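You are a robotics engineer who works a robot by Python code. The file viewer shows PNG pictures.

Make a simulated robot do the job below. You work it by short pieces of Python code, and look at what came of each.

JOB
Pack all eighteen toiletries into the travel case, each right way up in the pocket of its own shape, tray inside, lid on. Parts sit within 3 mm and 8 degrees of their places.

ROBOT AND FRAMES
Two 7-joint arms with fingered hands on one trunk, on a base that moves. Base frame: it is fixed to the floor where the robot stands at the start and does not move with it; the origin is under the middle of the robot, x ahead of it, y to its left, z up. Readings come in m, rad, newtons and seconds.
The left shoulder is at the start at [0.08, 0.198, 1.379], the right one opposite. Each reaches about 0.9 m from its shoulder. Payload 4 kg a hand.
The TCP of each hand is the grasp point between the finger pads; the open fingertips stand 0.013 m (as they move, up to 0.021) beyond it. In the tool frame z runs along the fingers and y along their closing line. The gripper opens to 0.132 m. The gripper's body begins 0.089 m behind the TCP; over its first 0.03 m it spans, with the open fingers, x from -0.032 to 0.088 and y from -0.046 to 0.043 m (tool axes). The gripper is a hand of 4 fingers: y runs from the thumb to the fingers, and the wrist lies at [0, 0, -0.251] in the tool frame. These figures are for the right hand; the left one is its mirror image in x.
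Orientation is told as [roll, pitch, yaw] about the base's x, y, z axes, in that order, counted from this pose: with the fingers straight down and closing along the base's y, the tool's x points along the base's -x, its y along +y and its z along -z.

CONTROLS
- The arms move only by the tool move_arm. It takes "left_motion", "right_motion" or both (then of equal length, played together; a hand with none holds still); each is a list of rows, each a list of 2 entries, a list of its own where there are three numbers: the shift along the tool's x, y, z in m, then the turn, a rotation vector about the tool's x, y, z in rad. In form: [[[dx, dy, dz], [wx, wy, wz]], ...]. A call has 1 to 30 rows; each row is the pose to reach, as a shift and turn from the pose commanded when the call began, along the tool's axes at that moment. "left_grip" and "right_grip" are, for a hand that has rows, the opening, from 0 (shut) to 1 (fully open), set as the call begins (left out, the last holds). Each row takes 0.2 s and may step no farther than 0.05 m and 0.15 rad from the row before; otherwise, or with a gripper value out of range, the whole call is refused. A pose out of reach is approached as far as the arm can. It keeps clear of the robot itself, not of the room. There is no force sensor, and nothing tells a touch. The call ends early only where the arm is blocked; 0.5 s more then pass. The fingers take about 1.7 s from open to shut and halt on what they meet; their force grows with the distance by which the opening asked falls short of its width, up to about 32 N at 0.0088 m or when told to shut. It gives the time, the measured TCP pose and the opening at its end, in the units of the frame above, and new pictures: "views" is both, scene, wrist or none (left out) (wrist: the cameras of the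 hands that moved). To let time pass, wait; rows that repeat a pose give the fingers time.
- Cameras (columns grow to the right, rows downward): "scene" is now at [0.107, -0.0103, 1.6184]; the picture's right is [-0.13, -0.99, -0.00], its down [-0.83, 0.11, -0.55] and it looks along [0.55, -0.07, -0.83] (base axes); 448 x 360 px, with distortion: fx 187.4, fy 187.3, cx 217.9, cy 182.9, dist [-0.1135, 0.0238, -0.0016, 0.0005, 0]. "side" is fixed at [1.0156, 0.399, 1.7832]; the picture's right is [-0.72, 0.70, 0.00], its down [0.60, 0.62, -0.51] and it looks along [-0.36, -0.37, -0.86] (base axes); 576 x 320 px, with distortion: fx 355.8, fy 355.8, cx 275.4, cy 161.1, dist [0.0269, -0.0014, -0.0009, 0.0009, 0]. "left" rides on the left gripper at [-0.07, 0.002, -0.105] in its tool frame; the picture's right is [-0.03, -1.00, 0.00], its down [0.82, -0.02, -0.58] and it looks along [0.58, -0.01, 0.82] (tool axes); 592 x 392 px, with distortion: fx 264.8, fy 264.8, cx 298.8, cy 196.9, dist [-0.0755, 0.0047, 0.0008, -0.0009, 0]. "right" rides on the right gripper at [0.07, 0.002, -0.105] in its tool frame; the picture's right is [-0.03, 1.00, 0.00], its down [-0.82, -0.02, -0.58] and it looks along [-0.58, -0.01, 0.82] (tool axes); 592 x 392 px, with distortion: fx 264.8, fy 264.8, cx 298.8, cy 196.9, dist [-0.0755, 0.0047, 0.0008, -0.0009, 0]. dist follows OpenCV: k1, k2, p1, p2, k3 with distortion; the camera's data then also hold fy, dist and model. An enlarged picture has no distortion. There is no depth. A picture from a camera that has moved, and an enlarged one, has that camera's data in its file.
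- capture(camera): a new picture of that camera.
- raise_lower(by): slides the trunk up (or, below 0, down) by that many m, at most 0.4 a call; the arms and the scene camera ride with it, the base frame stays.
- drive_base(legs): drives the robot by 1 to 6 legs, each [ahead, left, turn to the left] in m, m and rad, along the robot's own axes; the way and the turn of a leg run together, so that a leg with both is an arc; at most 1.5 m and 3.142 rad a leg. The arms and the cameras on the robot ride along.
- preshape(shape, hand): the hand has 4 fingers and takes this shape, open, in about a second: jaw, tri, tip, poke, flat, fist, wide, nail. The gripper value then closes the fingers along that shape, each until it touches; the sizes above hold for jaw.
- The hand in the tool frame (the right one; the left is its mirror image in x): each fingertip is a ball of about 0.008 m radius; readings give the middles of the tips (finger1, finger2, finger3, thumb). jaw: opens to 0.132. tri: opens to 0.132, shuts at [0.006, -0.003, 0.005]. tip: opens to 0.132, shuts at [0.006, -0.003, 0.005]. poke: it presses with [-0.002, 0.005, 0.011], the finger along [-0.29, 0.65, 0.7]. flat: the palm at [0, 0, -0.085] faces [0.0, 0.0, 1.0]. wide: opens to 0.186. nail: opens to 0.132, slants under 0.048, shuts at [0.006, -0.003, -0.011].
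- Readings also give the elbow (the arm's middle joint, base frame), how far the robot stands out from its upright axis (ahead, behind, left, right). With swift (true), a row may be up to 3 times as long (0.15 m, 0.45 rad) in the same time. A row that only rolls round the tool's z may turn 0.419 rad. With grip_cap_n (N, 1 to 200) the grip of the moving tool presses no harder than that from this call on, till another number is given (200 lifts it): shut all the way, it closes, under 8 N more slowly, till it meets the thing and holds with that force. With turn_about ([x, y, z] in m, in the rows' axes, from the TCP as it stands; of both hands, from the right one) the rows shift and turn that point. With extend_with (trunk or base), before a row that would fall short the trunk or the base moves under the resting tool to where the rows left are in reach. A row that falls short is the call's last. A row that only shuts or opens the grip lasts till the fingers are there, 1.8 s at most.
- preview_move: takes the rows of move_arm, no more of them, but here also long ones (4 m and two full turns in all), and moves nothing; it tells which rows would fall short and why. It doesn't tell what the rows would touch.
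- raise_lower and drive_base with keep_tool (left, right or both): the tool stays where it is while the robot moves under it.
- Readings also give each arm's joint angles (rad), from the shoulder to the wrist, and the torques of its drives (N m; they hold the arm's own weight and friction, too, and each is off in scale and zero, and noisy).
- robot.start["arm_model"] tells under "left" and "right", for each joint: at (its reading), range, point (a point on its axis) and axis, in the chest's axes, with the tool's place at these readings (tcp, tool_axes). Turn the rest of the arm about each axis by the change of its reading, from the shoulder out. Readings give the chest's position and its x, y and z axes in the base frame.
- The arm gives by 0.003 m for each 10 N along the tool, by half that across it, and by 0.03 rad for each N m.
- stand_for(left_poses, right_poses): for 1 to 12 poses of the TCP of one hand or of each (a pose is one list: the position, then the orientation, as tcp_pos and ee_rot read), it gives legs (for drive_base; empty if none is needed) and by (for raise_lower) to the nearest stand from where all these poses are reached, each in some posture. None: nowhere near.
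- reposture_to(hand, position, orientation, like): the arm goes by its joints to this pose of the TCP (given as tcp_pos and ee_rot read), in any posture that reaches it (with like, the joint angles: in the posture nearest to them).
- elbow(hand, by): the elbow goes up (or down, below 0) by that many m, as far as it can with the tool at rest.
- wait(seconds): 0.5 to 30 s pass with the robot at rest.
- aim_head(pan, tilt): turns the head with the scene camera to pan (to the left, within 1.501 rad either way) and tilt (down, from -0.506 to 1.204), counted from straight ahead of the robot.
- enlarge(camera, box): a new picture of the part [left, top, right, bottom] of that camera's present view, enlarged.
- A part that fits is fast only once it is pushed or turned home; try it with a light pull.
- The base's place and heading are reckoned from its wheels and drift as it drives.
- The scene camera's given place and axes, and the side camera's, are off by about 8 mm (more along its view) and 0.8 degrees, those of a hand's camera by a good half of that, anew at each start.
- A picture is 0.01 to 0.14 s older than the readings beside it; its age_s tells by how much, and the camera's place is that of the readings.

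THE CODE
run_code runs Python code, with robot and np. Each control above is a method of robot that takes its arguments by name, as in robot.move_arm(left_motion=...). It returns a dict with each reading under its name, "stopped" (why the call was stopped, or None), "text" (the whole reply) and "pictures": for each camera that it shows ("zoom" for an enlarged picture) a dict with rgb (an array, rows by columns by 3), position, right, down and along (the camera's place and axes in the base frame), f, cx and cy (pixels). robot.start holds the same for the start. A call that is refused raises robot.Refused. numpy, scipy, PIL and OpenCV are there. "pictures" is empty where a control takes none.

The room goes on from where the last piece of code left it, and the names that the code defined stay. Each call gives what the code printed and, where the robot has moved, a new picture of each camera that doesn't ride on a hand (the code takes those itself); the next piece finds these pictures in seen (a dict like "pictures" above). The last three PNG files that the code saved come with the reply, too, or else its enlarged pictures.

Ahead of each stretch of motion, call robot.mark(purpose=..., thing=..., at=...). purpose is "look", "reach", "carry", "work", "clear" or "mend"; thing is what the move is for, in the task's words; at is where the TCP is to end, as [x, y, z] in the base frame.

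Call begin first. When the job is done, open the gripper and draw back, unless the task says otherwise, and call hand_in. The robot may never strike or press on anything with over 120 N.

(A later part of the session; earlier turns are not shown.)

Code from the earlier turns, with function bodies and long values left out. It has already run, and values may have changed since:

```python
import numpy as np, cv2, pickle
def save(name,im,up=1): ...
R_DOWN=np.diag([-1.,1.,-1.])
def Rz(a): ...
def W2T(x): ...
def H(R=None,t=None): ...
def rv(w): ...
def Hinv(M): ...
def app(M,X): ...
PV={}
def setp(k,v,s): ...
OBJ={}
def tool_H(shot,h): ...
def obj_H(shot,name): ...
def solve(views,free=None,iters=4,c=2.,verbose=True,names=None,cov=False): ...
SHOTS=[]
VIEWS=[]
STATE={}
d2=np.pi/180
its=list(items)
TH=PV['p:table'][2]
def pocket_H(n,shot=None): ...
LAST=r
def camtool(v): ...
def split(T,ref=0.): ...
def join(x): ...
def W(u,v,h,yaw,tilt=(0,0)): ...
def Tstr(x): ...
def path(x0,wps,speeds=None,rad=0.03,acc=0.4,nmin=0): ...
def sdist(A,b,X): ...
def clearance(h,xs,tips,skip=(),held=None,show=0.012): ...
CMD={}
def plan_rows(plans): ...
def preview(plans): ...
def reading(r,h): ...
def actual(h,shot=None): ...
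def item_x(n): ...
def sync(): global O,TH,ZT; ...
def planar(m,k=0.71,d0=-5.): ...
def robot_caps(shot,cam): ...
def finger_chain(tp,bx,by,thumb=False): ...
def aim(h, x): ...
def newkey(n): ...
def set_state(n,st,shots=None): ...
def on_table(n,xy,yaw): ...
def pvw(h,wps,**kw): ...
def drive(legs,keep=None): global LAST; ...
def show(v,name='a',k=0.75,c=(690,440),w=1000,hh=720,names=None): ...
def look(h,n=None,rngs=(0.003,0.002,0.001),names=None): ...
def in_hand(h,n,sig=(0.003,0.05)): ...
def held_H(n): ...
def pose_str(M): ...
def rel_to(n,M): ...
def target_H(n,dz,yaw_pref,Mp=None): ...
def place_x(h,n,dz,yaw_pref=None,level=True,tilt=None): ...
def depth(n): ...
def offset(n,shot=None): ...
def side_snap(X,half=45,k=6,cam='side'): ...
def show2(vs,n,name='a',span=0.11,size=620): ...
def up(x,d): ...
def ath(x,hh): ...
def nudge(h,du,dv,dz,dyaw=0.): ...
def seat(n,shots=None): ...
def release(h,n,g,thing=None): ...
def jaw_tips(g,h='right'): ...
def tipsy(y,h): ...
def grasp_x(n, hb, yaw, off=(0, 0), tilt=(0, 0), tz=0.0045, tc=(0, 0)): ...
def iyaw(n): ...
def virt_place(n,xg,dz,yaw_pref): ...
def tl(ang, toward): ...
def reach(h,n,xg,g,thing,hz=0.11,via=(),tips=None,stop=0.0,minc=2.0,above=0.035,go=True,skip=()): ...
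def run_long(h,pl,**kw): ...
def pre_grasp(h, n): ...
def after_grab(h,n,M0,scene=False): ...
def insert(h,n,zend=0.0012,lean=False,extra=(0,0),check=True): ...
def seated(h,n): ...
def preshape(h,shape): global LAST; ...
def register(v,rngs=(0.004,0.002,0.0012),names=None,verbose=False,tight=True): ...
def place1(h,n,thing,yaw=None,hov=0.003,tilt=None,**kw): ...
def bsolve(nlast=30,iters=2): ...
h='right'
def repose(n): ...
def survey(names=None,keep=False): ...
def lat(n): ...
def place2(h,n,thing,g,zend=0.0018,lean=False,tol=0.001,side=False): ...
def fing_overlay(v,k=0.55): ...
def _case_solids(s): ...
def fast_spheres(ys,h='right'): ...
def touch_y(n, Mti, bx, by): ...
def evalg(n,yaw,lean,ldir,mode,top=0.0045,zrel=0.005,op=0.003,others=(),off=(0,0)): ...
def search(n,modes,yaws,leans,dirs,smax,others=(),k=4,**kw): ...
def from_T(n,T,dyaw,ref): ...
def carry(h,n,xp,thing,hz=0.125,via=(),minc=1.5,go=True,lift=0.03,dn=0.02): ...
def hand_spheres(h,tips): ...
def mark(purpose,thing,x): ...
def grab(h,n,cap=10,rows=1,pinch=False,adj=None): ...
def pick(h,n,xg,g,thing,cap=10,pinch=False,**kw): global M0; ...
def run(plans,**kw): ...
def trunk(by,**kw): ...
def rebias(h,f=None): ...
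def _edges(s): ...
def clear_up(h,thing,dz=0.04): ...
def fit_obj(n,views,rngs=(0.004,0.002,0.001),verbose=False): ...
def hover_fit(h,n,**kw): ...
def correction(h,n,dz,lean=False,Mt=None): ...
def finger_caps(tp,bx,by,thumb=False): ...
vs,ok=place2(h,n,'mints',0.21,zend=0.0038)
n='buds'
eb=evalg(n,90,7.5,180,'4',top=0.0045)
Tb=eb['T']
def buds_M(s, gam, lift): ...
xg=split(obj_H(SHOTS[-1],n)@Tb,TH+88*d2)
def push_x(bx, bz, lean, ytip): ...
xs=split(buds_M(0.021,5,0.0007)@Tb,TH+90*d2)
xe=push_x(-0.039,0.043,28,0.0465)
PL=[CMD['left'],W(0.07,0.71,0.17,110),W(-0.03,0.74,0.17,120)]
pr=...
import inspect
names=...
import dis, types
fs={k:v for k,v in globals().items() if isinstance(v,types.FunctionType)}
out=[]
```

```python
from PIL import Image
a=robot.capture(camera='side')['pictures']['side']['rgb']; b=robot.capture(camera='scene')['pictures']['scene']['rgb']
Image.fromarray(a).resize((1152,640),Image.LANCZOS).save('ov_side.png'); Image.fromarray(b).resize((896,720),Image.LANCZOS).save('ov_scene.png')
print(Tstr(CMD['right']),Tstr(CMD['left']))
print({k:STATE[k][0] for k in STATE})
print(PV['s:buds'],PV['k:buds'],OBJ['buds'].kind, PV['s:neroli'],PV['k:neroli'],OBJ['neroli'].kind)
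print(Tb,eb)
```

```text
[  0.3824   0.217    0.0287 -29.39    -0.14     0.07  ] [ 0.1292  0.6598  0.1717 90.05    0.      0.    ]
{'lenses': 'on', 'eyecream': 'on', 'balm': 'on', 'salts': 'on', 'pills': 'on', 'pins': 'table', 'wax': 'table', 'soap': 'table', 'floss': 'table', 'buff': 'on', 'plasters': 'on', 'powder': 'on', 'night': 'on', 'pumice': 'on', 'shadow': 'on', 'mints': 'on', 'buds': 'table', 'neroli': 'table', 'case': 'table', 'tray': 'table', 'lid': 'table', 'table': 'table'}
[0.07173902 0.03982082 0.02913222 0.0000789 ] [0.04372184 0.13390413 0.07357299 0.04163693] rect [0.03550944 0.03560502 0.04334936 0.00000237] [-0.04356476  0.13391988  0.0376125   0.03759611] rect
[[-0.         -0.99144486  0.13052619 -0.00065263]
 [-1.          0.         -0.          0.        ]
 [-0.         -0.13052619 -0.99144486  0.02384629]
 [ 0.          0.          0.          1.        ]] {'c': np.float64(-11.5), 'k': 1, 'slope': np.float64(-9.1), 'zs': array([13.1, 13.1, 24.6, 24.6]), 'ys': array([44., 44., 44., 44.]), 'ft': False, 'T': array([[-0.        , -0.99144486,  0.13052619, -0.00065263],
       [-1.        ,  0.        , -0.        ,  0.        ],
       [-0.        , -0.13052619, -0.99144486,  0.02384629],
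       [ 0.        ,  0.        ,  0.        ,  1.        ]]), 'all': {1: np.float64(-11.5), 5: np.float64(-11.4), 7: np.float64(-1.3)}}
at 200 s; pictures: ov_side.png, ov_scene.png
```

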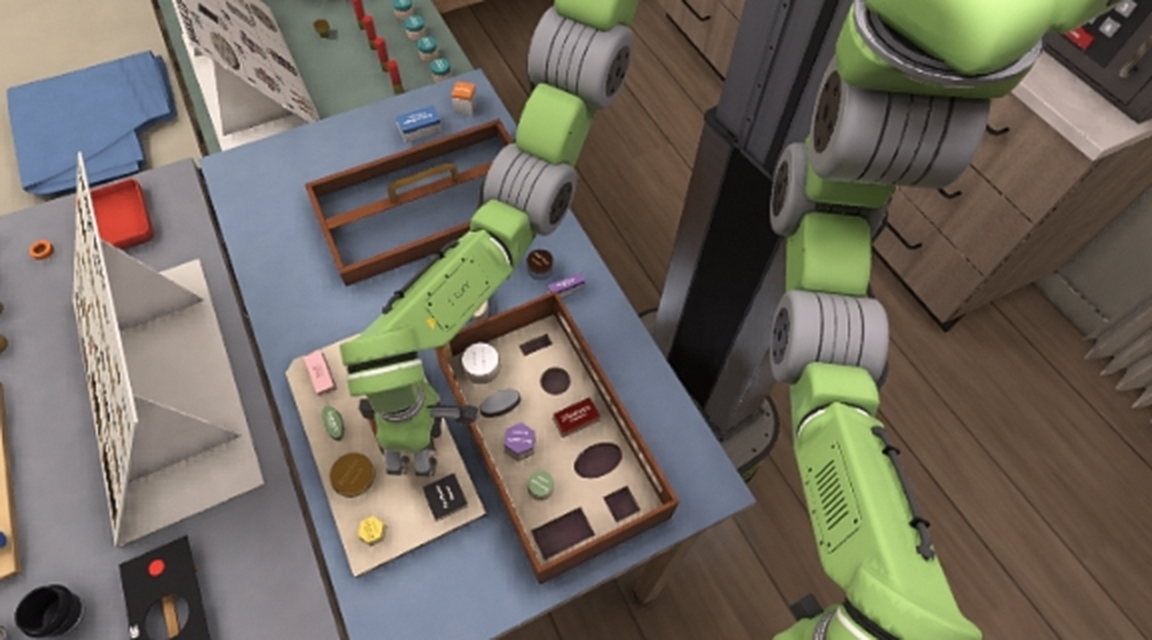

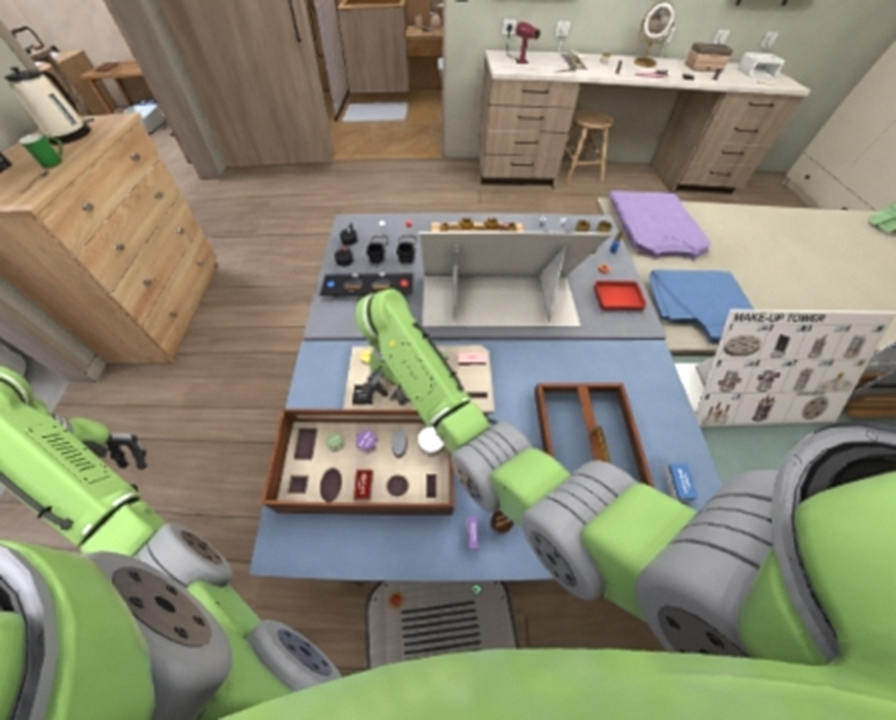

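```python
h='right'; n='buds'
def Tbuds(lean,zc=0.0189):
    # tool in item frame; balls' mid height zc, lean toward the robot (-x)
    R=rv([0,-lean*d2,0])@Rz(90*d2)@R_DOWN
    return H(R,np.array([0,0,zc])-R@[0,0,0.005])
print(Tbuds(7.5).round(4))
Mb=obj_H(SHOTS[-1],'buds')
for lean in(5,6,7.5):
    for zc in(0.0189,0.020):
        T=Tbuds(lean,zc)
        t=app(T,tipsy(0.0443,h))
        s_='lean %.1f zc %.4f balls z %s '%(lean,zc,(t[:,2]*1000).round(1))
        for y in(0.0475,0.0485):
            xg=split(Mb@T,TH+88*d2)
            c=clearance(h,[up(xg,z) for z in np.linspace(0,0.04,9)],tipsy(y,h),show=0.01)
            s_+='\n   pick y %.4f %s'%(y,c)
        for s in(0.022,0.024):
            xp=split(buds_M(s,5,0.0007)@T,TH+90*d2)
            c=clearance(h,[up(xp,z) for z in np.linspace(0,0.07,15)],tipsy(0.0465,h),skip=('buds',),show=0.01)
            s_+='\n   place s %.3f %s'%(s,c)
        print(s_)
```

```text
[[-0.     -0.9914  0.1305 -0.0007]
 [-1.      0.      0.      0.    ]
 [-0.     -0.1305 -0.9914  0.0239]
 [ 0.      0.      0.      1.    ]]
lean 5.0 zc 0.0189 balls z [15.  15.  22.8 22.8] 
   pick y 0.0475 {'hand:table': (6.8, 0), 'hand:buds': (3.4, 0), 'hand:neroli': (3.5, 0)}
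   pick y 0.0485 {'hand:table': (6.7, 0), 'hand:buds': (4.4, 0), 'hand:neroli': (3.0, 0)}
   place s 0.022 {'hand:case1': (2.1, 0), 'hand:case3': (9.1, 0), 'hand:case5': (-0.8, 0)}
   place s 0.024 {'hand:case1': (4.1, 0), 'hand:case3': (9.1, 0), 'hand:case5': (1.1, 0)}
lean 5.0 zc 0.0200 balls z [16.1 16.1 23.9 23.9] 
   pick y 0.0475 {'hand:table': (7.9, 0), 'hand:buds': (3.4, 0), 'hand:neroli': (3.6, 0)}
   pick y 0.0485 {'hand:table': (7.8, 0), 'hand:buds': (4.4, 0), 'hand:neroli': (3.0, 0)}
   place s 0.022 {'hand:case1': (2.2, 0), 'hand:case3': (9.1, 0), 'hand:case5': (-0.4, 0)}
   place s 0.024 {'hand:case1': (4.2, 0), 'hand:case3': (9.1, 0), 'hand:case5': (1.4, 0)}
lean 6.0 zc 0.0189 balls z [14.3 14.3 23.5 23.5] 
   pick y 0.0475 {'hand:table': (5.9, 0), 'hand:buds': (3.4, 0), 'hand:neroli': (2.6, 0)}
   pick y 0.0485 {'hand:table': (5.8, 0), 'hand:buds': (4.4, 0), 'hand:neroli': (2.2, 0)}
   place s 0.022 {'hand:case1': (2.9, 0), 'hand:case3': (9.0, 0), 'hand:case5': (-0.0, 0), 'hand:case7': (9.4, 0)}
   place s 0.024 {'hand:case1': (4.9, 0), 'hand:case3': (9.0, 0), 'hand:case5': (1.8, 0), 'hand:case7': (9.6, 0)}
lean 6.0 zc 0.0200 balls z [15.4 15.4 24.6 24.6] 
   pick y 0.0475 {'hand:table': (7.0, 0), 'hand:buds': (3.4, 0), 'hand:neroli': (3.0, 0)}
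   pick y 0.0485 {'hand:table': (6.9, 0), 'hand:buds': (4.4, 0), 'hand:neroli': (2.6, 0)}
   place s 0.022 {'hand:case1': (2.8, 0), 'hand:case3': (9.1, 0), 'hand:case5': (0.5, 0)}
   place s 0.024 {'hand:case1': (4.8, 0), 'hand:case3': (9.1, 0), 'hand:case5': (2.2, 0)}
lean 7.5 zc 0.0189 balls z [13.1 13.1 24.7 24.7] 
   pick y 0.0475 {'hand:table': (4.7, 0), 'hand:buds': (3.2, 0), 'hand:neroli': (1.5, 0)}
   pick y 0.0485 {'hand:table': (4.6, 0), 'hand:buds': (4.2, 0), 'hand:neroli': (1.0, 0)}
   place s 0.022 {'hand:case1': (3.9, 0), 'hand:case3': (8.9, 0), 'hand:case5': (1.2, 0), 'hand:case7': (8.2, 0)}
   place s 0.024 {'hand:case1': (5.9, 0), 'hand:case3': (8.9, 0), 'hand:case5': (3.0, 0), 'hand:case7': (8.4, 0)}
lean 7.5 zc 0.0200 balls z [14.2 14.2 25.8 25.8] 
   pick y 0.0475 {'hand:table': (5.8, 0), 'hand:buds': (3.2, 0), 'hand:neroli': (1.8, 0)}
   pick y 0.0485 {'hand:table': (5.7, 0), 'hand:buds': (4.2, 0), 'hand:neroli': (1.3, 0)}
   place s 0.022 {'hand:case1': (3.8, 0), 'hand:case3': (8.9, 0), 'hand:case5': (1.8, 0), 'hand:case7': (9.3, 0)}
   place s 0.024 {'hand:case1': (5.8, 0), 'hand:case3': (9.0, 0), 'hand:case5': (3.5, 0), 'hand:case7': (9.5, 0)}
at 200 s; pictures: none, as the robot has not moved
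```

```python
T=Tbuds(6,0.020); s_=0.026
xp=split(buds_M(s_,5,0.0007)@T,TH+90*d2); Mp=pocket_H('buds')
print('balls in pocket frame',(app(Hinv(Mp)@join(xp),tipsy(0.0465,h))*1000).round(1))
print(Tstr(xp), clearance(h,[up(xp,z) for z in np.linspace(0,0.07,15)],tipsy(0.0465,h),skip=('buds',),show=0.012))
for lean in(24,26,28,30,32):
    for bx,bz in[(-0.068,0.044),(-0.064,0.047),(-0.055,0.045),(-0.045,0.042),(-0.0395,0.040),(-0.0395,0.043)]:
        x=push_x(bx,bz,lean,0.0465)
        print(lean,bx,bz,{k[5:]:v[0] for k,v in clearance(h,[x],tipsy(0.0465,h),skip=('buds',),show=0.012).items()})
```

```text
balls in pocket frame [[-70.8 -18.   29.9]
 [-70.8  18.   29.9]
 [ 22.2  18.   31.5]
 [ 22.2 -18.   31.5]]
[ 0.233   0.4072  0.044  90.09   -0.31   -0.95  ] {'hand:case1': (6.8, 0), 'hand:case3': (9.1, 0), 'hand:case5': (4.1, 0), 'hand:case7': (10.9, 0)}
24 -0.068 0.044 {'case3': 8.9}
24 -0.064 0.047 {'case3': 9.1}
24 -0.055 0.045 {'case1': 11.7, 'case3': 9.0}
24 -0.045 0.042 {'case1': 1.4, 'case3': 8.9}
24 -0.0395 0.04 {'case1': -4.3, 'case3': 8.9}
24 -0.0395 0.043 {'case1': -1.9, 'case3': 8.9}
26 -0.068 0.044 {'case3': 8.9}
26 -0.064 0.047 {'case3': 9.1}
26 -0.055 0.045 {'case3': 8.9}
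26 -0.045 0.042 {'case1': 4.1, 'case3': 8.9}
26 -0.0395 0.04 {'case1': -1.2, 'case3': 8.8}
26 -0.0395 0.043 {'case1': 1.4, 'case3': 8.9}
28 -0.068 0.044 {'case3': 8.9}
28 -0.064 0.047 {'case3': 9.0}
28 -0.055 0.045 {'case3': 8.9}
28 -0.045 0.042 {'case1': 7.1, 'case3': 8.9}
28 -0.0395 0.04 {'case1': 2.0, 'case3': 8.7}
28 -0.0395 0.043 {'case1': 4.6, 'case3': 8.9}
30 -0.068 0.044 {'case3': 8.9}
30 -0.064 0.047 {'case3': 8.9}
30 -0.055 0.045 {'case3': 8.9}
30 -0.045 0.042 {'case1': 10.2, 'case3': 8.8}
30 -0.0395 0.04 {'case1': 5.2, 'case3': 8.7}
30 -0.0395 0.043 {'case1': 7.9, 'case3': 8.9}
32 -0.068 0.044 {'case3': 8.8}
32 -0.064 0.047 {'case3': 8.9}
32 -0.055 0.045 {'case3': 8.9}
32 -0.045 0.042 {'case3': 8.7}
32 -0.0395 0.04 {'case1': 8.5, 'case3': 8.7}
32 -0.0395 0.043 {'case1': 11.1, 'case3': 8.7}
at 200 s; pictures: none, as the robot has not moved
```

```python
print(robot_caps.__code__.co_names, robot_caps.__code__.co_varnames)
caps=robot_caps(SHOTS[-1],'side')
print(len(caps))
for c_ in caps[:60]:
    try:
        A_,B_,r_=c_[:3]
        if r_>0.02: print(W2T(A_).round(3),W2T(B_).round(3),r_)
    except Exception as e: print(c_); break
print(LAST['left_elbow'] if 'left_elbow' in LAST else [k for k in LAST])
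```

```text
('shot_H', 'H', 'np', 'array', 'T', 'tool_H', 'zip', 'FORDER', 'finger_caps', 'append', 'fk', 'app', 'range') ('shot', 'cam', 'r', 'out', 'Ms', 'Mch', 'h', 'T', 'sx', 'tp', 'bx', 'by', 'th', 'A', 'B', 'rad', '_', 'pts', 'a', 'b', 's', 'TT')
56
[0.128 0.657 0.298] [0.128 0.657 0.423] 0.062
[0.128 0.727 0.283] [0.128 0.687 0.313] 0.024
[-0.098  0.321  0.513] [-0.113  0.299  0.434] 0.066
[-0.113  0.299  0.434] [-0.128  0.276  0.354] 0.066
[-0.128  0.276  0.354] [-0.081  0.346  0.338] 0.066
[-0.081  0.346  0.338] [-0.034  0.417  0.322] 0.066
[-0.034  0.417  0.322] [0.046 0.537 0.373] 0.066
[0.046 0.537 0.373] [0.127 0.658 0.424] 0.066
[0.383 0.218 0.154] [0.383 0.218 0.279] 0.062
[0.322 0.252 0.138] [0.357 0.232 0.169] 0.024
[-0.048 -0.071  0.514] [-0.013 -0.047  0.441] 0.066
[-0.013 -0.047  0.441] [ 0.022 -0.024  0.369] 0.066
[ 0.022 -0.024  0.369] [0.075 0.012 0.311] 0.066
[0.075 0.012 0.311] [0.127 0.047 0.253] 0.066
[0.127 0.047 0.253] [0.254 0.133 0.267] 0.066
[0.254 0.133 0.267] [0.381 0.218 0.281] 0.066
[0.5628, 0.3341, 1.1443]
at 200 s; pictures: none, as the robot has not moved
```

```python
h='right'; n='buds'
Tb=Tbuds(6,0.020)
clear_up(h,'mints',0.04)
rebias(h,0.35)
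xg=split(obj_H(SHOTS[-1],'buds')@Tb,TH+88*d2); gb=(0.0485-0.008)/0.066
pl=reach(h,n,xg,gb,'cotton buds',hz=0.12,via=[W(0.33,-0.2,0.125,45)],stop=0.027,go=False)
print(type(pl),None if pl is None else len(pl))
if pl is not None:
    for x in pl[::3]: print(Tstr(x))
    pll=path(CMD['left'],[W(0.07,0.71,0.17,110),W(-0.03,0.74,0.17,120)],0.03,rad=0.05,nmin=len(pl)); print(len(pll))
    print(preview({h:pl,'left':pll}))
```

```text
right n=3 t=201.2 at [  0.3824   0.217    0.0687 -29.39    -0.14     0.07  ] read-cmd [-0.1  0.4 -0.7  5.  -0.4  0.3] w 0.0294 chest 1.3336
rebias [-0.1  0.2 -0.3 -0.5 -0.   0.5] rms 0.37
rows 20 {}
every row is in reach
<class 'numpy.ndarray'> 20
[  0.3823   0.2171   0.0774 -29.36    -0.16     0.07  ]
[  0.3727   0.1405   0.1209 -15.7     -0.13     0.06  ]
[ 0.356   0.0077  0.1225  7.97   -0.08    0.03  ]
[ 0.3394 -0.125   0.1241 31.63   -0.03    0.01  ]
[ 0.2904 -0.2417  0.1238 55.23   -0.5    -1.35  ]
[ 0.1998 -0.3372  0.1211 78.67   -1.65   -4.42  ]
[ 0.1645 -0.3743  0.0608 87.79   -2.09   -5.62  ]
20
every row is in reach
at 201 s; pictures: scene, side
```

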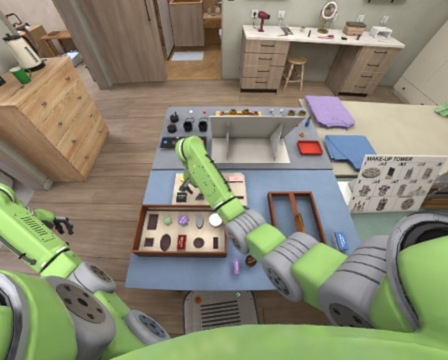

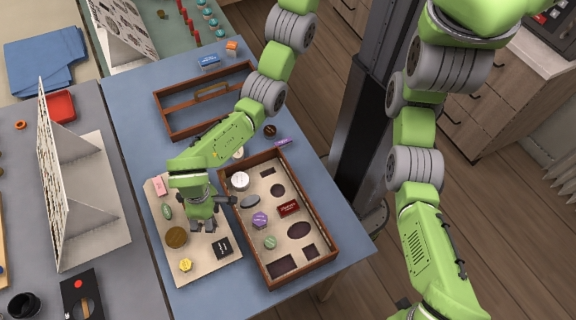

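```python
mark('reach','cotton buds',xg)
r=run({h:pl,'left':pll},grip={h:gb})
v,ok=pre_grasp(h,n)
xg=split(obj_H(SHOTS[-1],'buds')@Tb,TH+88*d2)
print(ok,'err',((actual(h)-up(xg,0.027))*1000).round(1)); print((np.array(LAST['right_fingertips'])*1000).round(1))
show(v)
```

```text
right n=20 t=206.2 at [ 0.1645 -0.3743  0.052  87.79   -2.09   -5.62  ] read-cmd [ 0.3  0.   0.   2.  -3.4 -1.2] w 0.0799 chest 1.3345
left n=20 t=206.2 at [ -0.03   0.74   0.17 120.     0.     0.  ] read-cmd [-3.1 -2.4  2.6  1.6  2.4 -1.5] w 0.0259 chest 1.3345
nz [ 0.8  0.2  0.8 -0.  -3.3  0.5] act-cmd [-0.2 -0.7 -0.8  1.7 -0.3 -2.3] item in tool [-0.7  5.  50.9]
item edges fit 64 of 68
True err [-0.2 -0.7 -0.8  1.9 -1.4 -2.2]
[[ 18.5  48.8   4.5]
 [-17.5  48.9   5.1]
 [-18.  -47.9   5. ]
 [ 19.2 -47.9   5.7]]
at 206 s; pictures: scene, side, a.png
```

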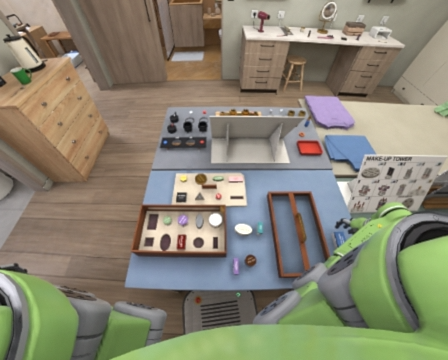

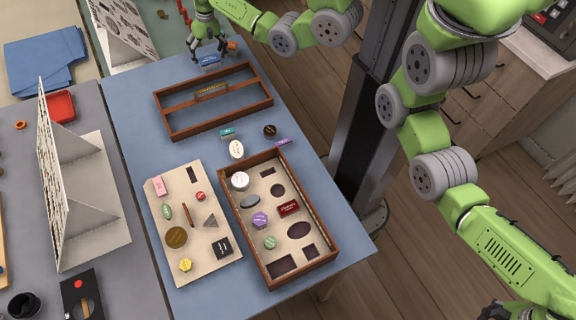

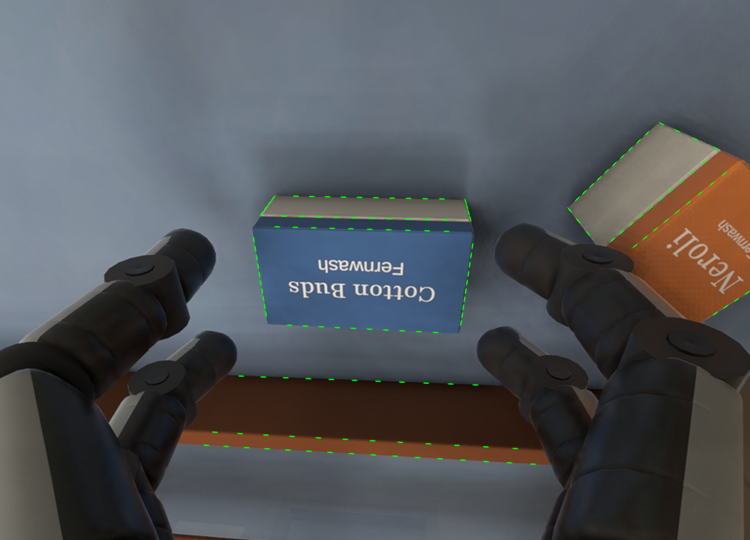

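```python
e=actual(h)-CMD[h]; xc=xg-np.r_[e[:3]*0.8,0,0,0]+np.r_[Rz(TH)@[0.0004,0,0],0,0,0]
pl=path(CMD[h],[xc],0.012,nmin=4)
print(clearance(h,pl+e*[1,1,1,0,0,0],np.array(LAST['right_fingertips']),show=0.008))
run({h:pl})
v,ok=pre_grasp(h,n); xg=split(obj_H(SHOTS[-1],'buds')@Tb,TH+88*d2)
Mi=Hinv(obj_H(SHOTS[-1],n))@tool_H(SHOTS[-1],h); print('balls in item',(app(Mi,np.array(LAST['right_fingertips']))*1000).round(1))
print(((actual(h)-xg)*1000).round(1)); show(v)
```

```text
{'hand:table': (6.6, 3), 'hand:buds': (4.1, 2), 'hand:neroli': (2.5, 2)}
right n=4 t=207.3 at [ 0.1649 -0.3737  0.0256 87.79   -2.09   -5.62  ] read-cmd [ 0.6 -0.9  0.   3.9 -0.7 -0.1] w 0.0799 chest 1.3345
nz [-0.6  0.5  0.2 -0.6 -2.4  1.2] act-cmd [ 0.4 -0.2 -0.3  2.8  1.8 -0.3] item in tool [ 0.6  2.9 25.2]
item edges fit 64 of 68
balls in item [[-47.7 -18.1  15.8]
 [-47.9  17.9  15.2]
 [ 48.4  18.7  25.4]
 [ 48.6 -18.5  24.7]]
[ 0.9  0.2  0.4  3.1  0.9 -0.2]
at 207 s; pictures: scene, side, a.png
```

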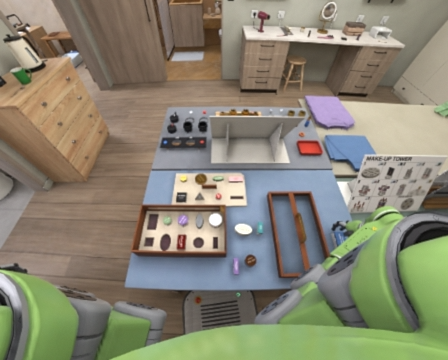

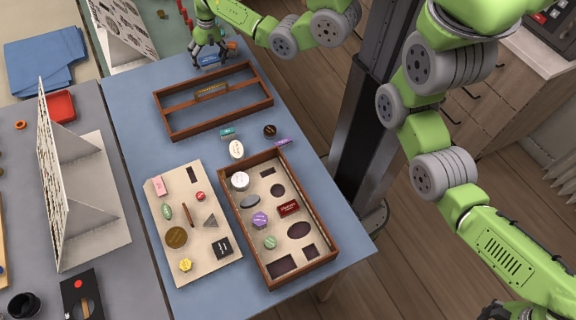

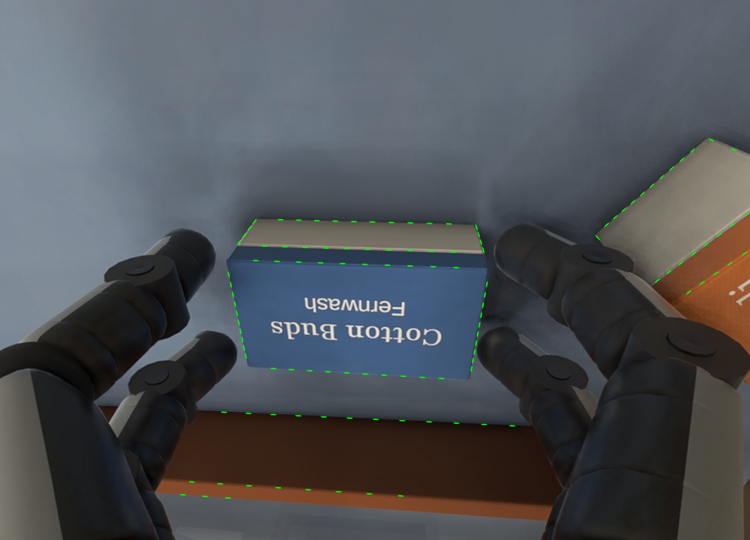

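```python
M0=obj_H(SHOTS[-1],n); grab(h,n,cap=10,rows=1); vs=after_grab(h,n,M0)
t_=np.array(LAST[h+'_fingertips']); Mi=Hinv(held_H(n)); print('balls in item',(app(Mi,t_)*1000).round(1))
show2(vs,n)
```

```text
right n=1 t=208.4 at [ 0.1649 -0.3737  0.0256 87.79   -2.09   -5.62  ] read-cmd [ 0.6 -0.9  0.2  4.  -3.2 -1.2] w 0.0676 chest 1.3345
[[18.0, 41.5, 4.5], [-18.0, 42.7, 5.2], [-17.5, -42.0, 5.0], [19.4, -42.5, 5.2]]
nz [-0.8  0.4  0.2 -2.  -1.6  0.9] act-cmd [ 0.6 -0.1 -0.   3.3 -1.   0.1]
moved by [1.   0.4  0.18] mm, rot [ 0.15 -0.14  0.19] deg [0.1 0.1 0.1 4.  4.3 3.2] n [62, 59]
balls in item [[-41.4 -17.6  16.7]
 [-42.5  18.4  15.8]
 [ 41.7  17.9  24.7]
 [ 42.2 -19.   24.7]]
at 208 s; pictures: scene, side, a.png
```

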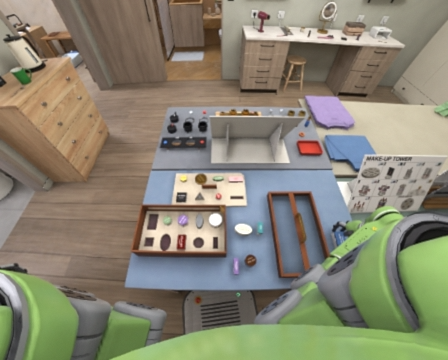

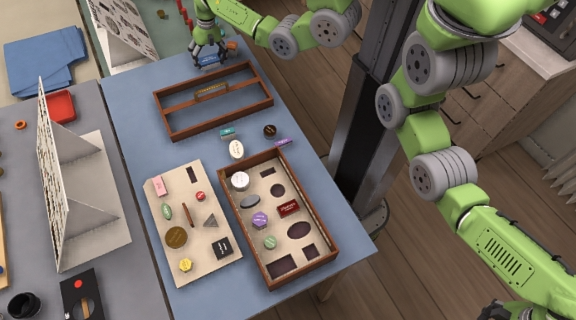

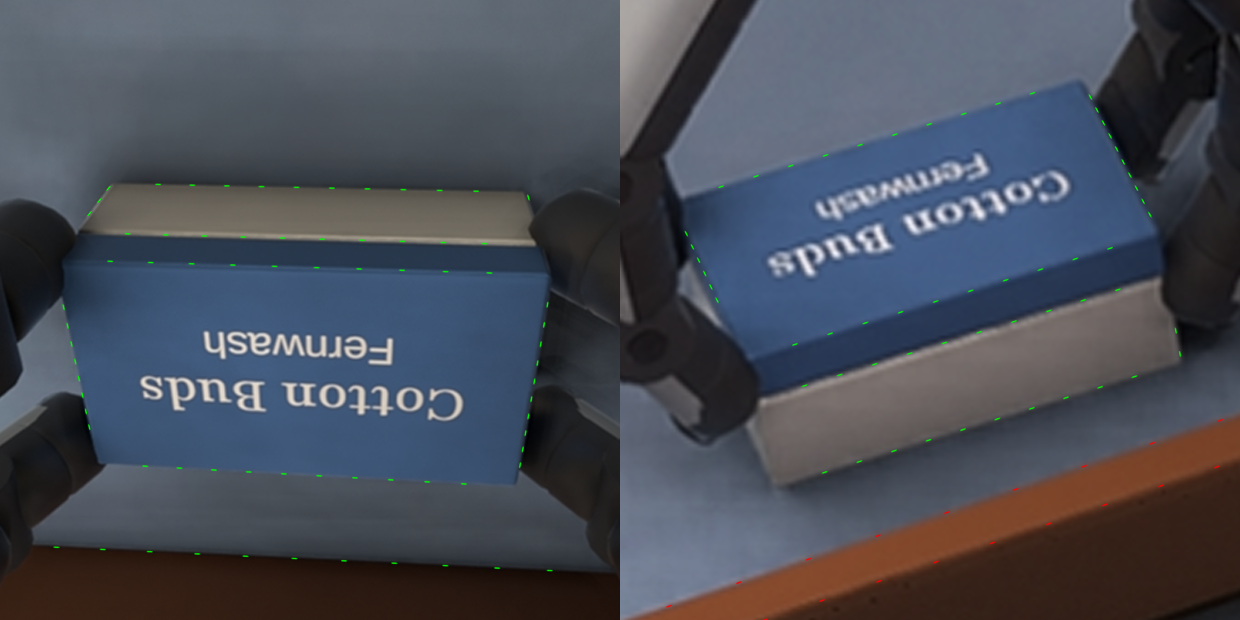

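```python
rebias(h)
def tool_for(Mt,ref): return split(Mt@Hinv(held_H(n)),ref)
xp=tool_for(buds_M(0.026,5,0.008),TH+90*d2); print(Tstr(xp))
x0=CMD[h].copy()
wps=[ath(x0,0.09),W(0.33,-0.22,0.128,89,x0[4:]),W(0.35,0.1,0.128,90,xp[4:]),ath(xp,0.125),up(xp,0.012),xp]
pl=path(x0,wps,[0.025,0.045,0.048,0.045,0.018,0.006],[0.02,0.12,0.12,0.02,0.003])
print(len(pl),clearance(h,pl,np.array(LAST[h+'_fingertips']),held=n,show=0.015))
for x in pl[::2]: print(Tstr(x))
print(preview({h:pl[np.unique(np.linspace(0,len(pl)-1,min(30,len(pl))).round().astype(int))]}))
```

```text
rebias [ 0.3 -0.3 -0.3 -0.3 -0.8  0.7] rms 0.32
[ 0.233   0.4076  0.0517 90.1    -0.48   -0.77  ]
28 {'hand:neroli': (8.6, 0), 'hand:case1': (9.9, 27), 'hand:case3': (8.8, 26), 'hand:case5': (10.1, 27), 'held:table': (8.7, 0), 'held:case7': (4.2, 27), 'held:lid5': (13.9, 6)}
[ 0.1652 -0.3739  0.034  87.82   -2.11   -5.67  ]
[ 0.1672 -0.3721  0.0826 87.84   -2.11   -5.67  ]
[ 0.2249 -0.3182  0.1038 88.25   -2.11   -5.67  ]
[ 0.2846 -0.2551  0.1174 88.7    -2.07   -5.55  ]
[ 0.3236 -0.177   0.1258 89.09   -1.84   -4.87  ]
[ 0.3381 -0.0903  0.128  89.41   -1.45   -3.68  ]
[ 0.3433 -0.0024  0.128  89.68   -1.01   -2.35  ]
[ 0.3392  0.0856  0.1278 89.89   -0.67   -1.33  ]
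[ 0.321   0.1717  0.1273 90.01   -0.5    -0.83  ]
[ 0.2912  0.2547  0.1265 90.05   -0.48   -0.77  ]
[ 0.2598  0.337   0.1257 90.08   -0.48   -0.77  ]
[ 0.2337  0.4058  0.1155 90.1    -0.48   -0.77  ]
[ 0.233   0.4076  0.0789 90.1    -0.48   -0.77  ]
[ 0.233   0.4076  0.0566 90.1    -0.48   -0.77  ]
every row is in reach
at 208 s; pictures: scene, side
```

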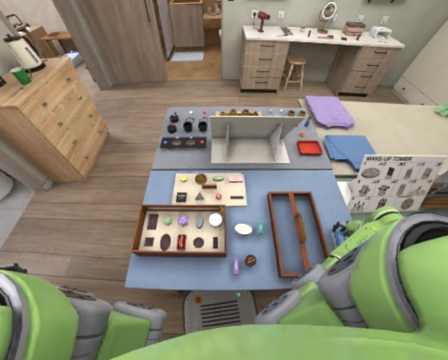

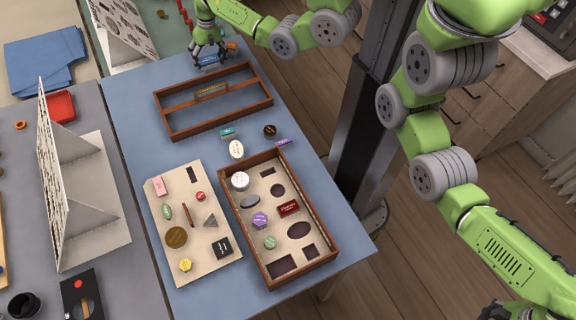

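```python
wps[0]=ath(x0,0.10)
pl=path(x0,wps,[0.028,0.045,0.048,0.045,0.018,0.006],[0.02,0.12,0.12,0.02,0.003]); print(len(pl))
mark('carry','cotton buds',up(xp,-0.007)); run_long(h,pl)
vs=hover_fit(h,n)
def box_in_pocket():
    D=Hinv(pocket_H('buds'))@obj_H(SHOTS[-1],'buds'); a,b=PV['s:buds'][:2]/2
    C=app(D,np.array([[a,b,0],[a,-b,0],[-a,b,0],[-a,-b,0]])); print(pose_str(D),'\n bottom corners',(C*1000).round(1).tolist()); return D
D=box_in_pocket(); print('target',pose_str(Hinv(pocket_H('buds'))@buds_M(0.026,5,0.008)))
show2(vs,n,span=0.14)
```

```text
28
right n=28 t=215.2 at [ 0.233   0.4076  0.0517 90.1    -0.48   -0.77  ] read-cmd [-2.3  0.3  0.9 -3.6  1.2 -2.1] w 0.0665 chest 1.3374
solve n=288 params=12 med 0.100 mm p90 0.244 step 0.00009
off u -26.54 v -0.26 z 18.36 mm yaw -0.06 lean u 4.48 v -0.12 deg | sd [0.17 0.18 0.22 4.83 9.15 5.51] n [61, 1] act-cmd [-0.8  0.1  0.2 -2.4  2.  -1.2]
   in-hand change [ 0.32 -0.15  0.15] mm, rot [-0.01 -0.49  0.07] deg
[-26.54  -0.22  18.36] mm, rot [ 0.13  4.49 -0.06] deg 
 bottom corners [[9.2, 19.7, 15.6], [9.2, -20.2, 15.5], [-62.3, 19.7, 21.2], [-62.3, -20.1, 21.1]]
target [-26.04   0.    18.06] mm, rot [0. 5. 0.] deg
at 215 s; pictures: scene, side, a.png
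```

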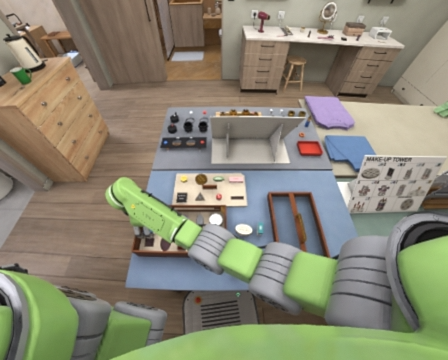

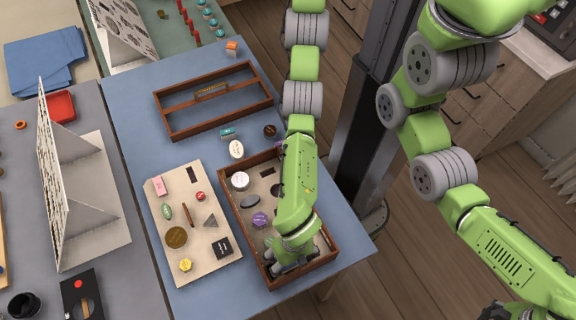

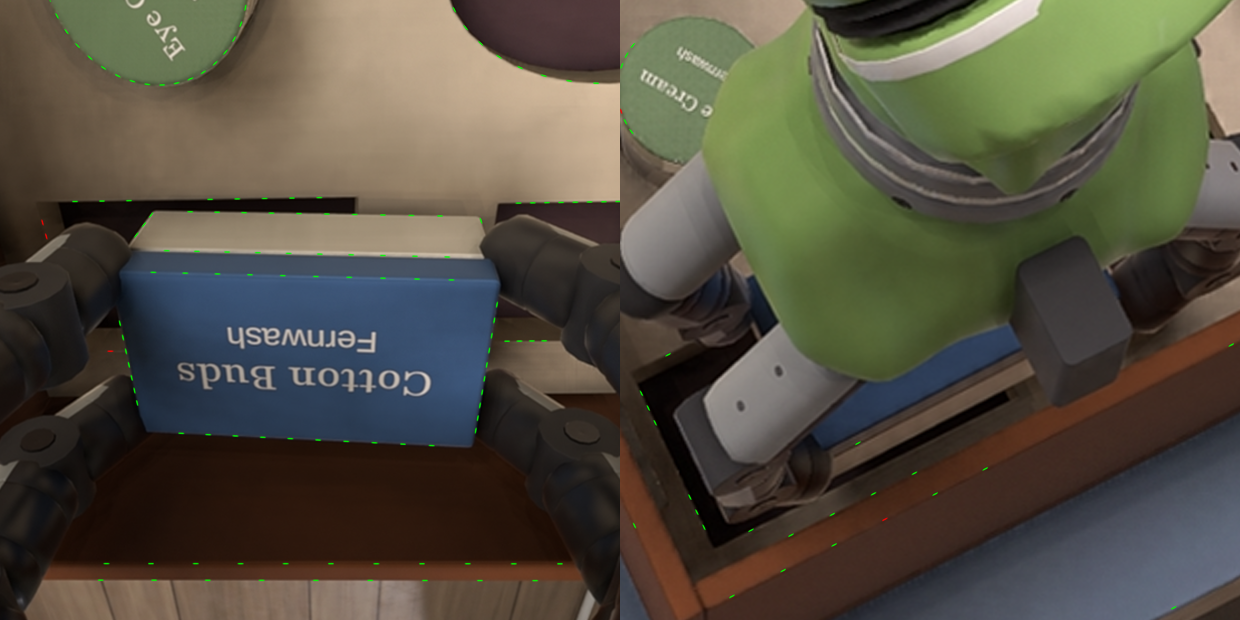

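```python
xc=correction(h,n,0,Mt=buds_M(0.026,4.7,0.0006)); print(((xc-CMD[h])*1000).round(1))
xc[4:]=CMD[h][4:]
pl=np.array([CMD[h]+(xc-CMD[h])*np.array([a,a,b,a,a,a]) for a,b in[(1,0.45),(1,0.8),(1,1)]])
run({h:pl}); vs=hover_fit(h,n,side=False); D=box_in_pocket(); show2(vs,n,span=0.14)
```

```text
[ 0.   0.1 -7.6  1.2  0.   0. ]
right n=3 t=216.2 at [ 0.233   0.4077  0.0441 90.18   -0.48   -0.77  ] read-cmd [ 0.7 -0.5 -0.6 -4.8  1.2 -2.1] w 0.0665 chest 1.3374
solve n=176 params=12 med 0.096 mm p90 0.219 step 0.00004
off u -25.70 v 0.45 z 10.93 mm yaw -0.14 lean u 4.45 v -0.22 deg | sd [0.18 0.2  0.23 5.26 9.64 5.95] n [56] act-cmd [ 0.1  0.4  0.4 -4.6  1.6  0.4]
   in-hand change [0.04 0.07 0.03] mm, rot [ 0.14 -0.11 -0.02] deg
[-25.7    0.49  10.93] mm, rot [ 0.22  4.45 -0.14] deg 
 bottom corners [[10.1, 20.3, 8.2], [10.0, -19.5, 8.1], [-61.4, 20.5, 13.8], [-61.5, -19.3, 13.6]]
at 216 s; pictures: scene, side, a.png
```

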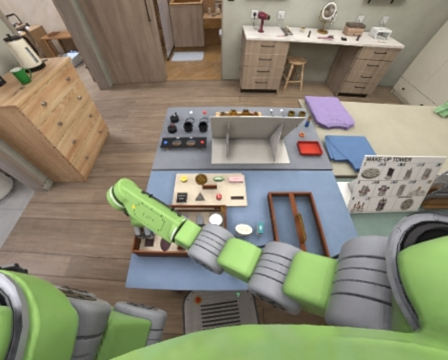

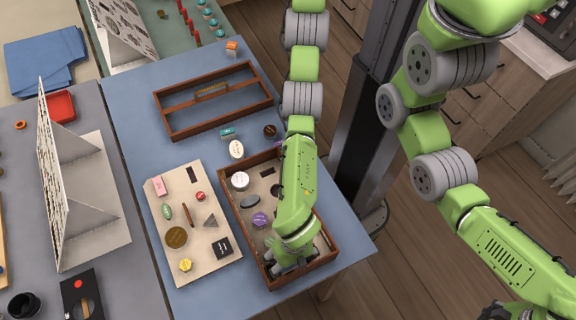

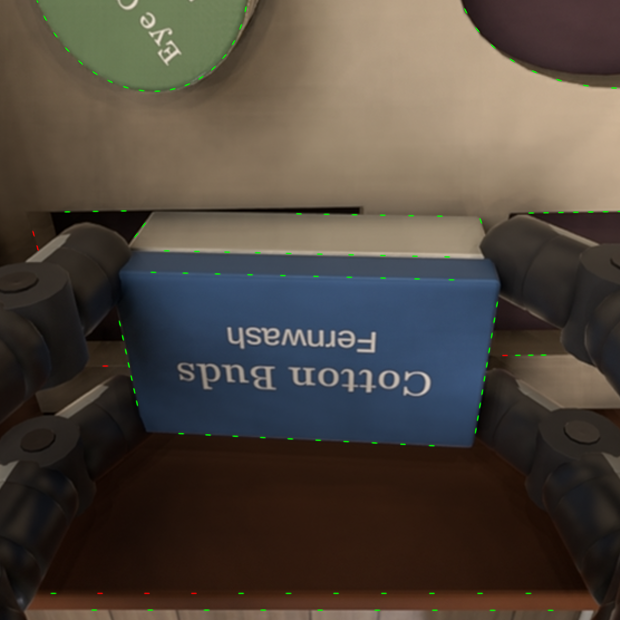

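```python
mark('carry','cotton buds',CMD[h])
r=run({h:[CMD[h]]},grip={h:0.59}); print((np.array(r['right_fingertips'])*1000).round(1).tolist())
def put_on(n,Mw,parent='case',sig=(0.003,0.06)):
    k=newkey(n); setp(k,np.zeros(6),[sig[0]]*3+[sig[1]]*3); set_state(n,('on',k,Hinv(obj_H(SHOTS[-1],parent))@Mw,parent))
print(STATE['pumice'][1],len(PV[STATE['pumice'][1]]))
put_on(n,buds_M(0.0257,13.3,0))
v=look(h,names=['case']+[m for m in its if STATE[m][0]=='on' and m!=n]); vs=[v,side_snap(obj_H(SHOTS[-1],n)[:3,3])]
print(fit_obj(n,vs)); D=box_in_pocket(); show2(vs,n,span=0.14)
```

```text
right n=1 t=217.4 at [ 0.233   0.4077  0.0441 90.18   -0.48   -0.77  ] read-cmd [ 0.6 -0.5 -0.7 -4.8  1.2 -2.1] w 0.0771 chest 1.3374
[[18.3, 45.8, 5.5], [-18.3, 46.2, 4.2], [-18.0, -46.3, 4.1], [18.1, -46.7, 5.6]]
p:pumice46 6
nz [-0.8  0.8 -1.  -2.9  0.2 -1.5] act-cmd [ 0.1  0.5  0.3 -3.3  1.9  0.7]
[0.00020936 0.00023292 0.00025365 0.00581527 0.00896956 0.00565713]
[-26.31   0.63   9.59] mm, rot [ 0.31 11.75  0.09] deg 
 bottom corners [[8.8, 20.6, 2.4], [8.8, -19.2, 2.2], [-61.4, 20.5, 17.0], [-61.4, -19.4, 16.8]]
at 217 s; pictures: scene, side, a.png
```

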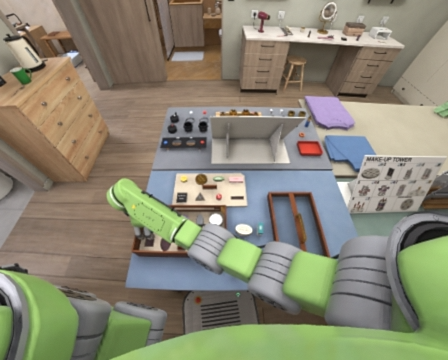

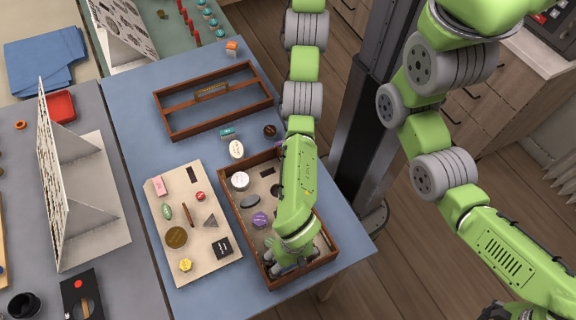

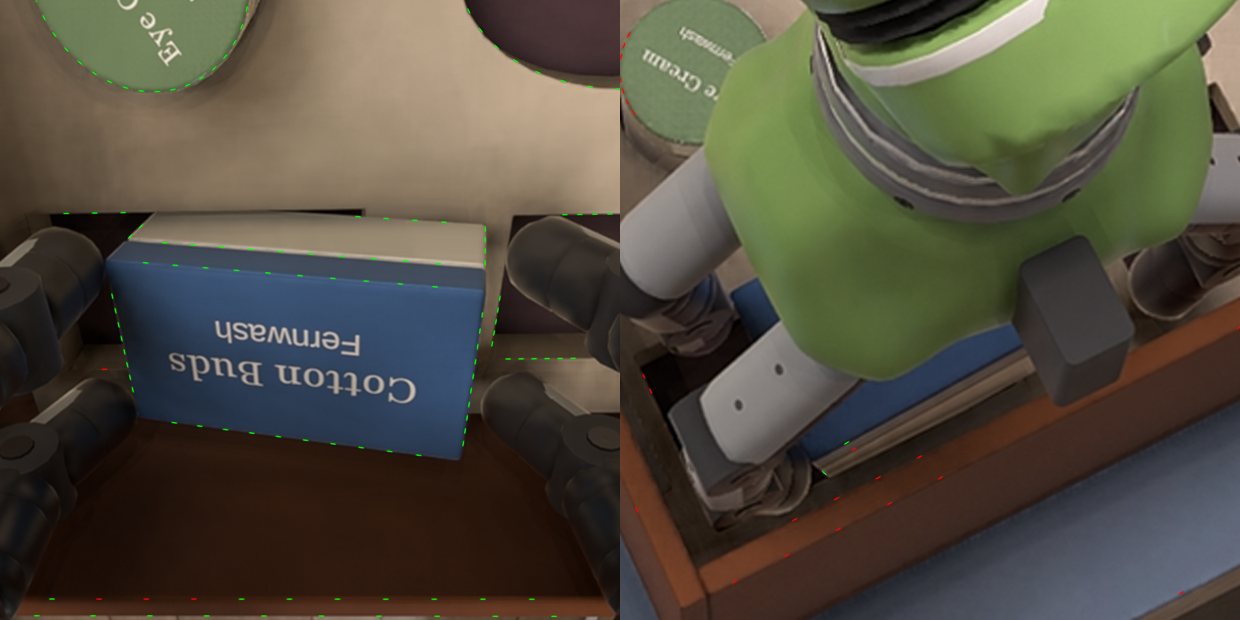

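```python
e=actual(h)-CMD[h]
def PX(bx,bz,lean,dv=0.0004): return push_x(bx,bz,lean,0.046)+np.r_[Rz(TH)@[0,dv,0],0,0,0]-e*[1,1,1,0,0,0]
print('near balls now',(app(Hinv(Mp)@tool_H(SHOTS[-1],h),np.array(LAST['right_fingertips']))*1000).round(1).tolist())
seq=[(-0.0708,0.040,5),(-0.0703,0.042,11),(-0.0692,0.044,17.5),(-0.0675,0.0455,24),(-0.065,0.046,28.5),(-0.0615,0.0455,30),(-0.057,0.0445,30),(-0.0525,0.0433,30),(-0.0485,0.0423,30),(-0.045,0.0415,30),(-0.0428,0.041,30),(-0.0418,0.0407,30)]
pl=np.array([PX(*s) for s in seq])
for x in pl[::2]: print(Tstr(x))
print(clearance(h,pl+e*[1,1,1,0,0,0],np.array(LAST['right_fingertips']),skip=('buds',),show=0.012))
print(preview({h:pl}))
```

```text
near balls now [[-70.2, -17.2, 29.9], [-70.6, 19.4, 31.1], [21.9, 18.9, 32.5], [22.3, -17.2, 31.1]]
[ 0.2321  0.4072  0.0488 90.09   -1.56   -4.75  ]
[  0.2306   0.4072   0.0624  90.09    -5.44   -16.63  ]
[  0.2305   0.4072   0.0721  90.09    -8.87   -27.09  ]
[  0.2378   0.4072   0.0716  90.09    -9.33   -28.51  ]
[  0.2463   0.4072   0.0694  90.09    -9.33   -28.51  ]
[  0.252    0.4072   0.0681  90.09    -9.33   -28.51  ]
{'hand:case1': (6.6, 11), 'hand:case3': (8.1, 11), 'hand:case5': (9.8, 0)}
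every row is in reach
at 217 s; pictures: scene, side
```

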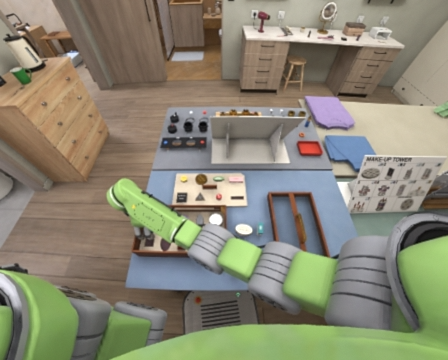

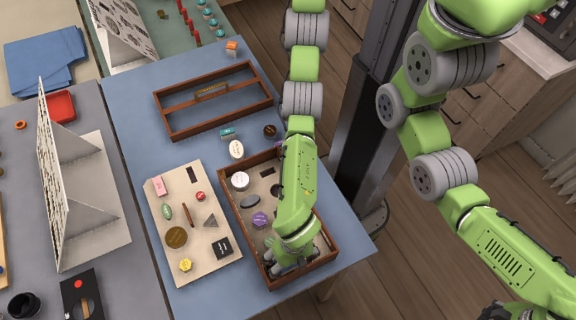

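```python
mark('work','cotton buds',pl[-1])
run({h:pl[:10]})
put_on(n,buds_M(0.0065,9.6,0))
v=look(h,names=['case']+[m for m in its if STATE[m][0]=='on' and m!=n]); vs=[v,side_snap(obj_H(SHOTS[-1],n)[:3,3])]
print(fit_obj(n,vs)); D=box_in_pocket(); show2(vs,n,span=0.14)
print('balls now',(app(Hinv(Mp)@tool_H(SHOTS[-1],h),np.array(LAST['right_fingertips']))*1000).round(1).tolist())
```

```text
right n=10 t=219.8 at [  0.2498   0.4072   0.0686  90.09    -9.33   -28.51  ] read-cmd [ 0.3 -0.9  1.  -3.4 -1.5  1.1] w 0.0773 chest 1.3374
nz [-0.5  0.7 -0.  -0.3 -0.6 -0.6] act-cmd [-0.1 -0.3  0.7 -2.6 -0.8  1.2]
[0.00014136 0.00018718 0.00014111 0.00589755 0.00351682 0.00326193]
[-5.52  0.08  6.43] mm, rot [ 0.44 10.32  0.25] deg 
 bottom corners [[29.7, 20.2, 0.2], [29.8, -19.6, -0.2], [-40.9, 19.8, 13.0], [-40.7, -20.0, 12.7]]
balls now [[-46.0, -17.4, 32.9], [-45.8, 18.1, 32.9], [34.6, 17.5, 80.5], [35.6, -18.6, 79.4]]
at 220 s; pictures: scene, side, a.png
```

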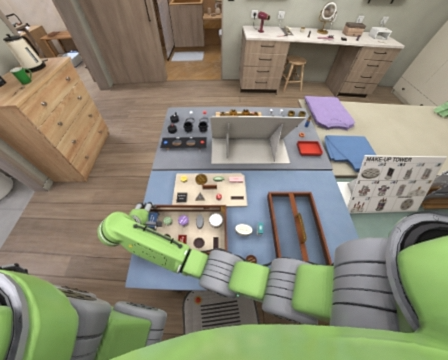

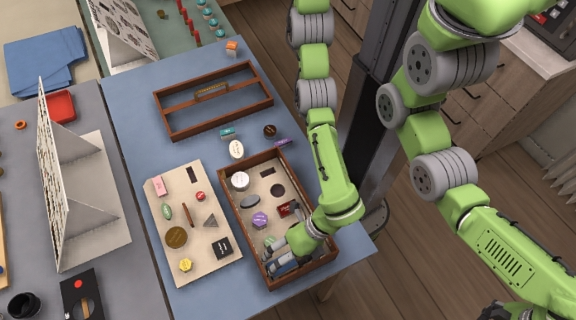

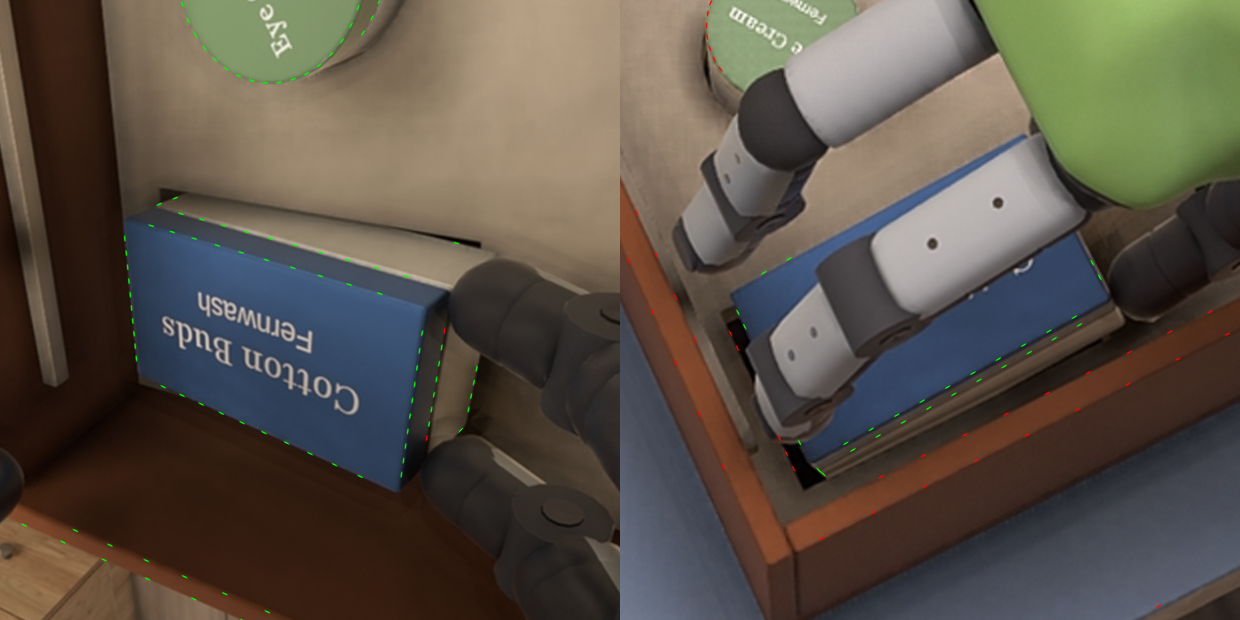

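```python
run({h:[nudge(h,2.2,0,-1.2),nudge(h,4.0,0,-2.1),nudge(h,4.8,0,-2.6)]})
put_on(n,buds_M(0.0,8.5,0))
v=look(h,names=['case']+[m for m in its if STATE[m][0]=='on' and m!=n]); vs=[v,side_snap(obj_H(SHOTS[-1],n)[:3,3])]
print(fit_obj(n,vs)); D=box_in_pocket(); show2(vs,n,span=0.14)
print('balls now',(app(Hinv(Mp)@tool_H(SHOTS[-1],h),np.array(LAST['right_fingertips']))*1000).round(1).tolist())
```

```text
right n=3 t=220.6 at [  0.2546   0.4072   0.066   90.09    -9.33   -28.51  ] read-cmd [ 0.2  1.8  0.8 -3.4 -1.5  1.1] w 0.0776 chest 1.3374
nz [ 1.6  0.5 -0.3 -0.6 -0.5 -1. ] act-cmd [-0.8  0.5  0.8 -2.3 -0.8  1.6]
[0.00020641 0.00027307 0.00017103 0.00846776 0.00729971 0.00420952]
[0.36 1.54 0.96] mm, rot [3.23 2.54 1.16] deg 
 bottom corners [[35.8, 22.2, 0.5], [36.6, -17.6, -1.7], [-35.8, 20.6, 3.7], [-35.1, -19.1, 1.4]]
balls now [[-42.1, -17.0, 30.4], [-41.9, 18.5, 30.4], [38.5, 18.0, 78.0], [39.5, -18.1, 76.9]]
at 221 s; pictures: scene, side, a.png
```

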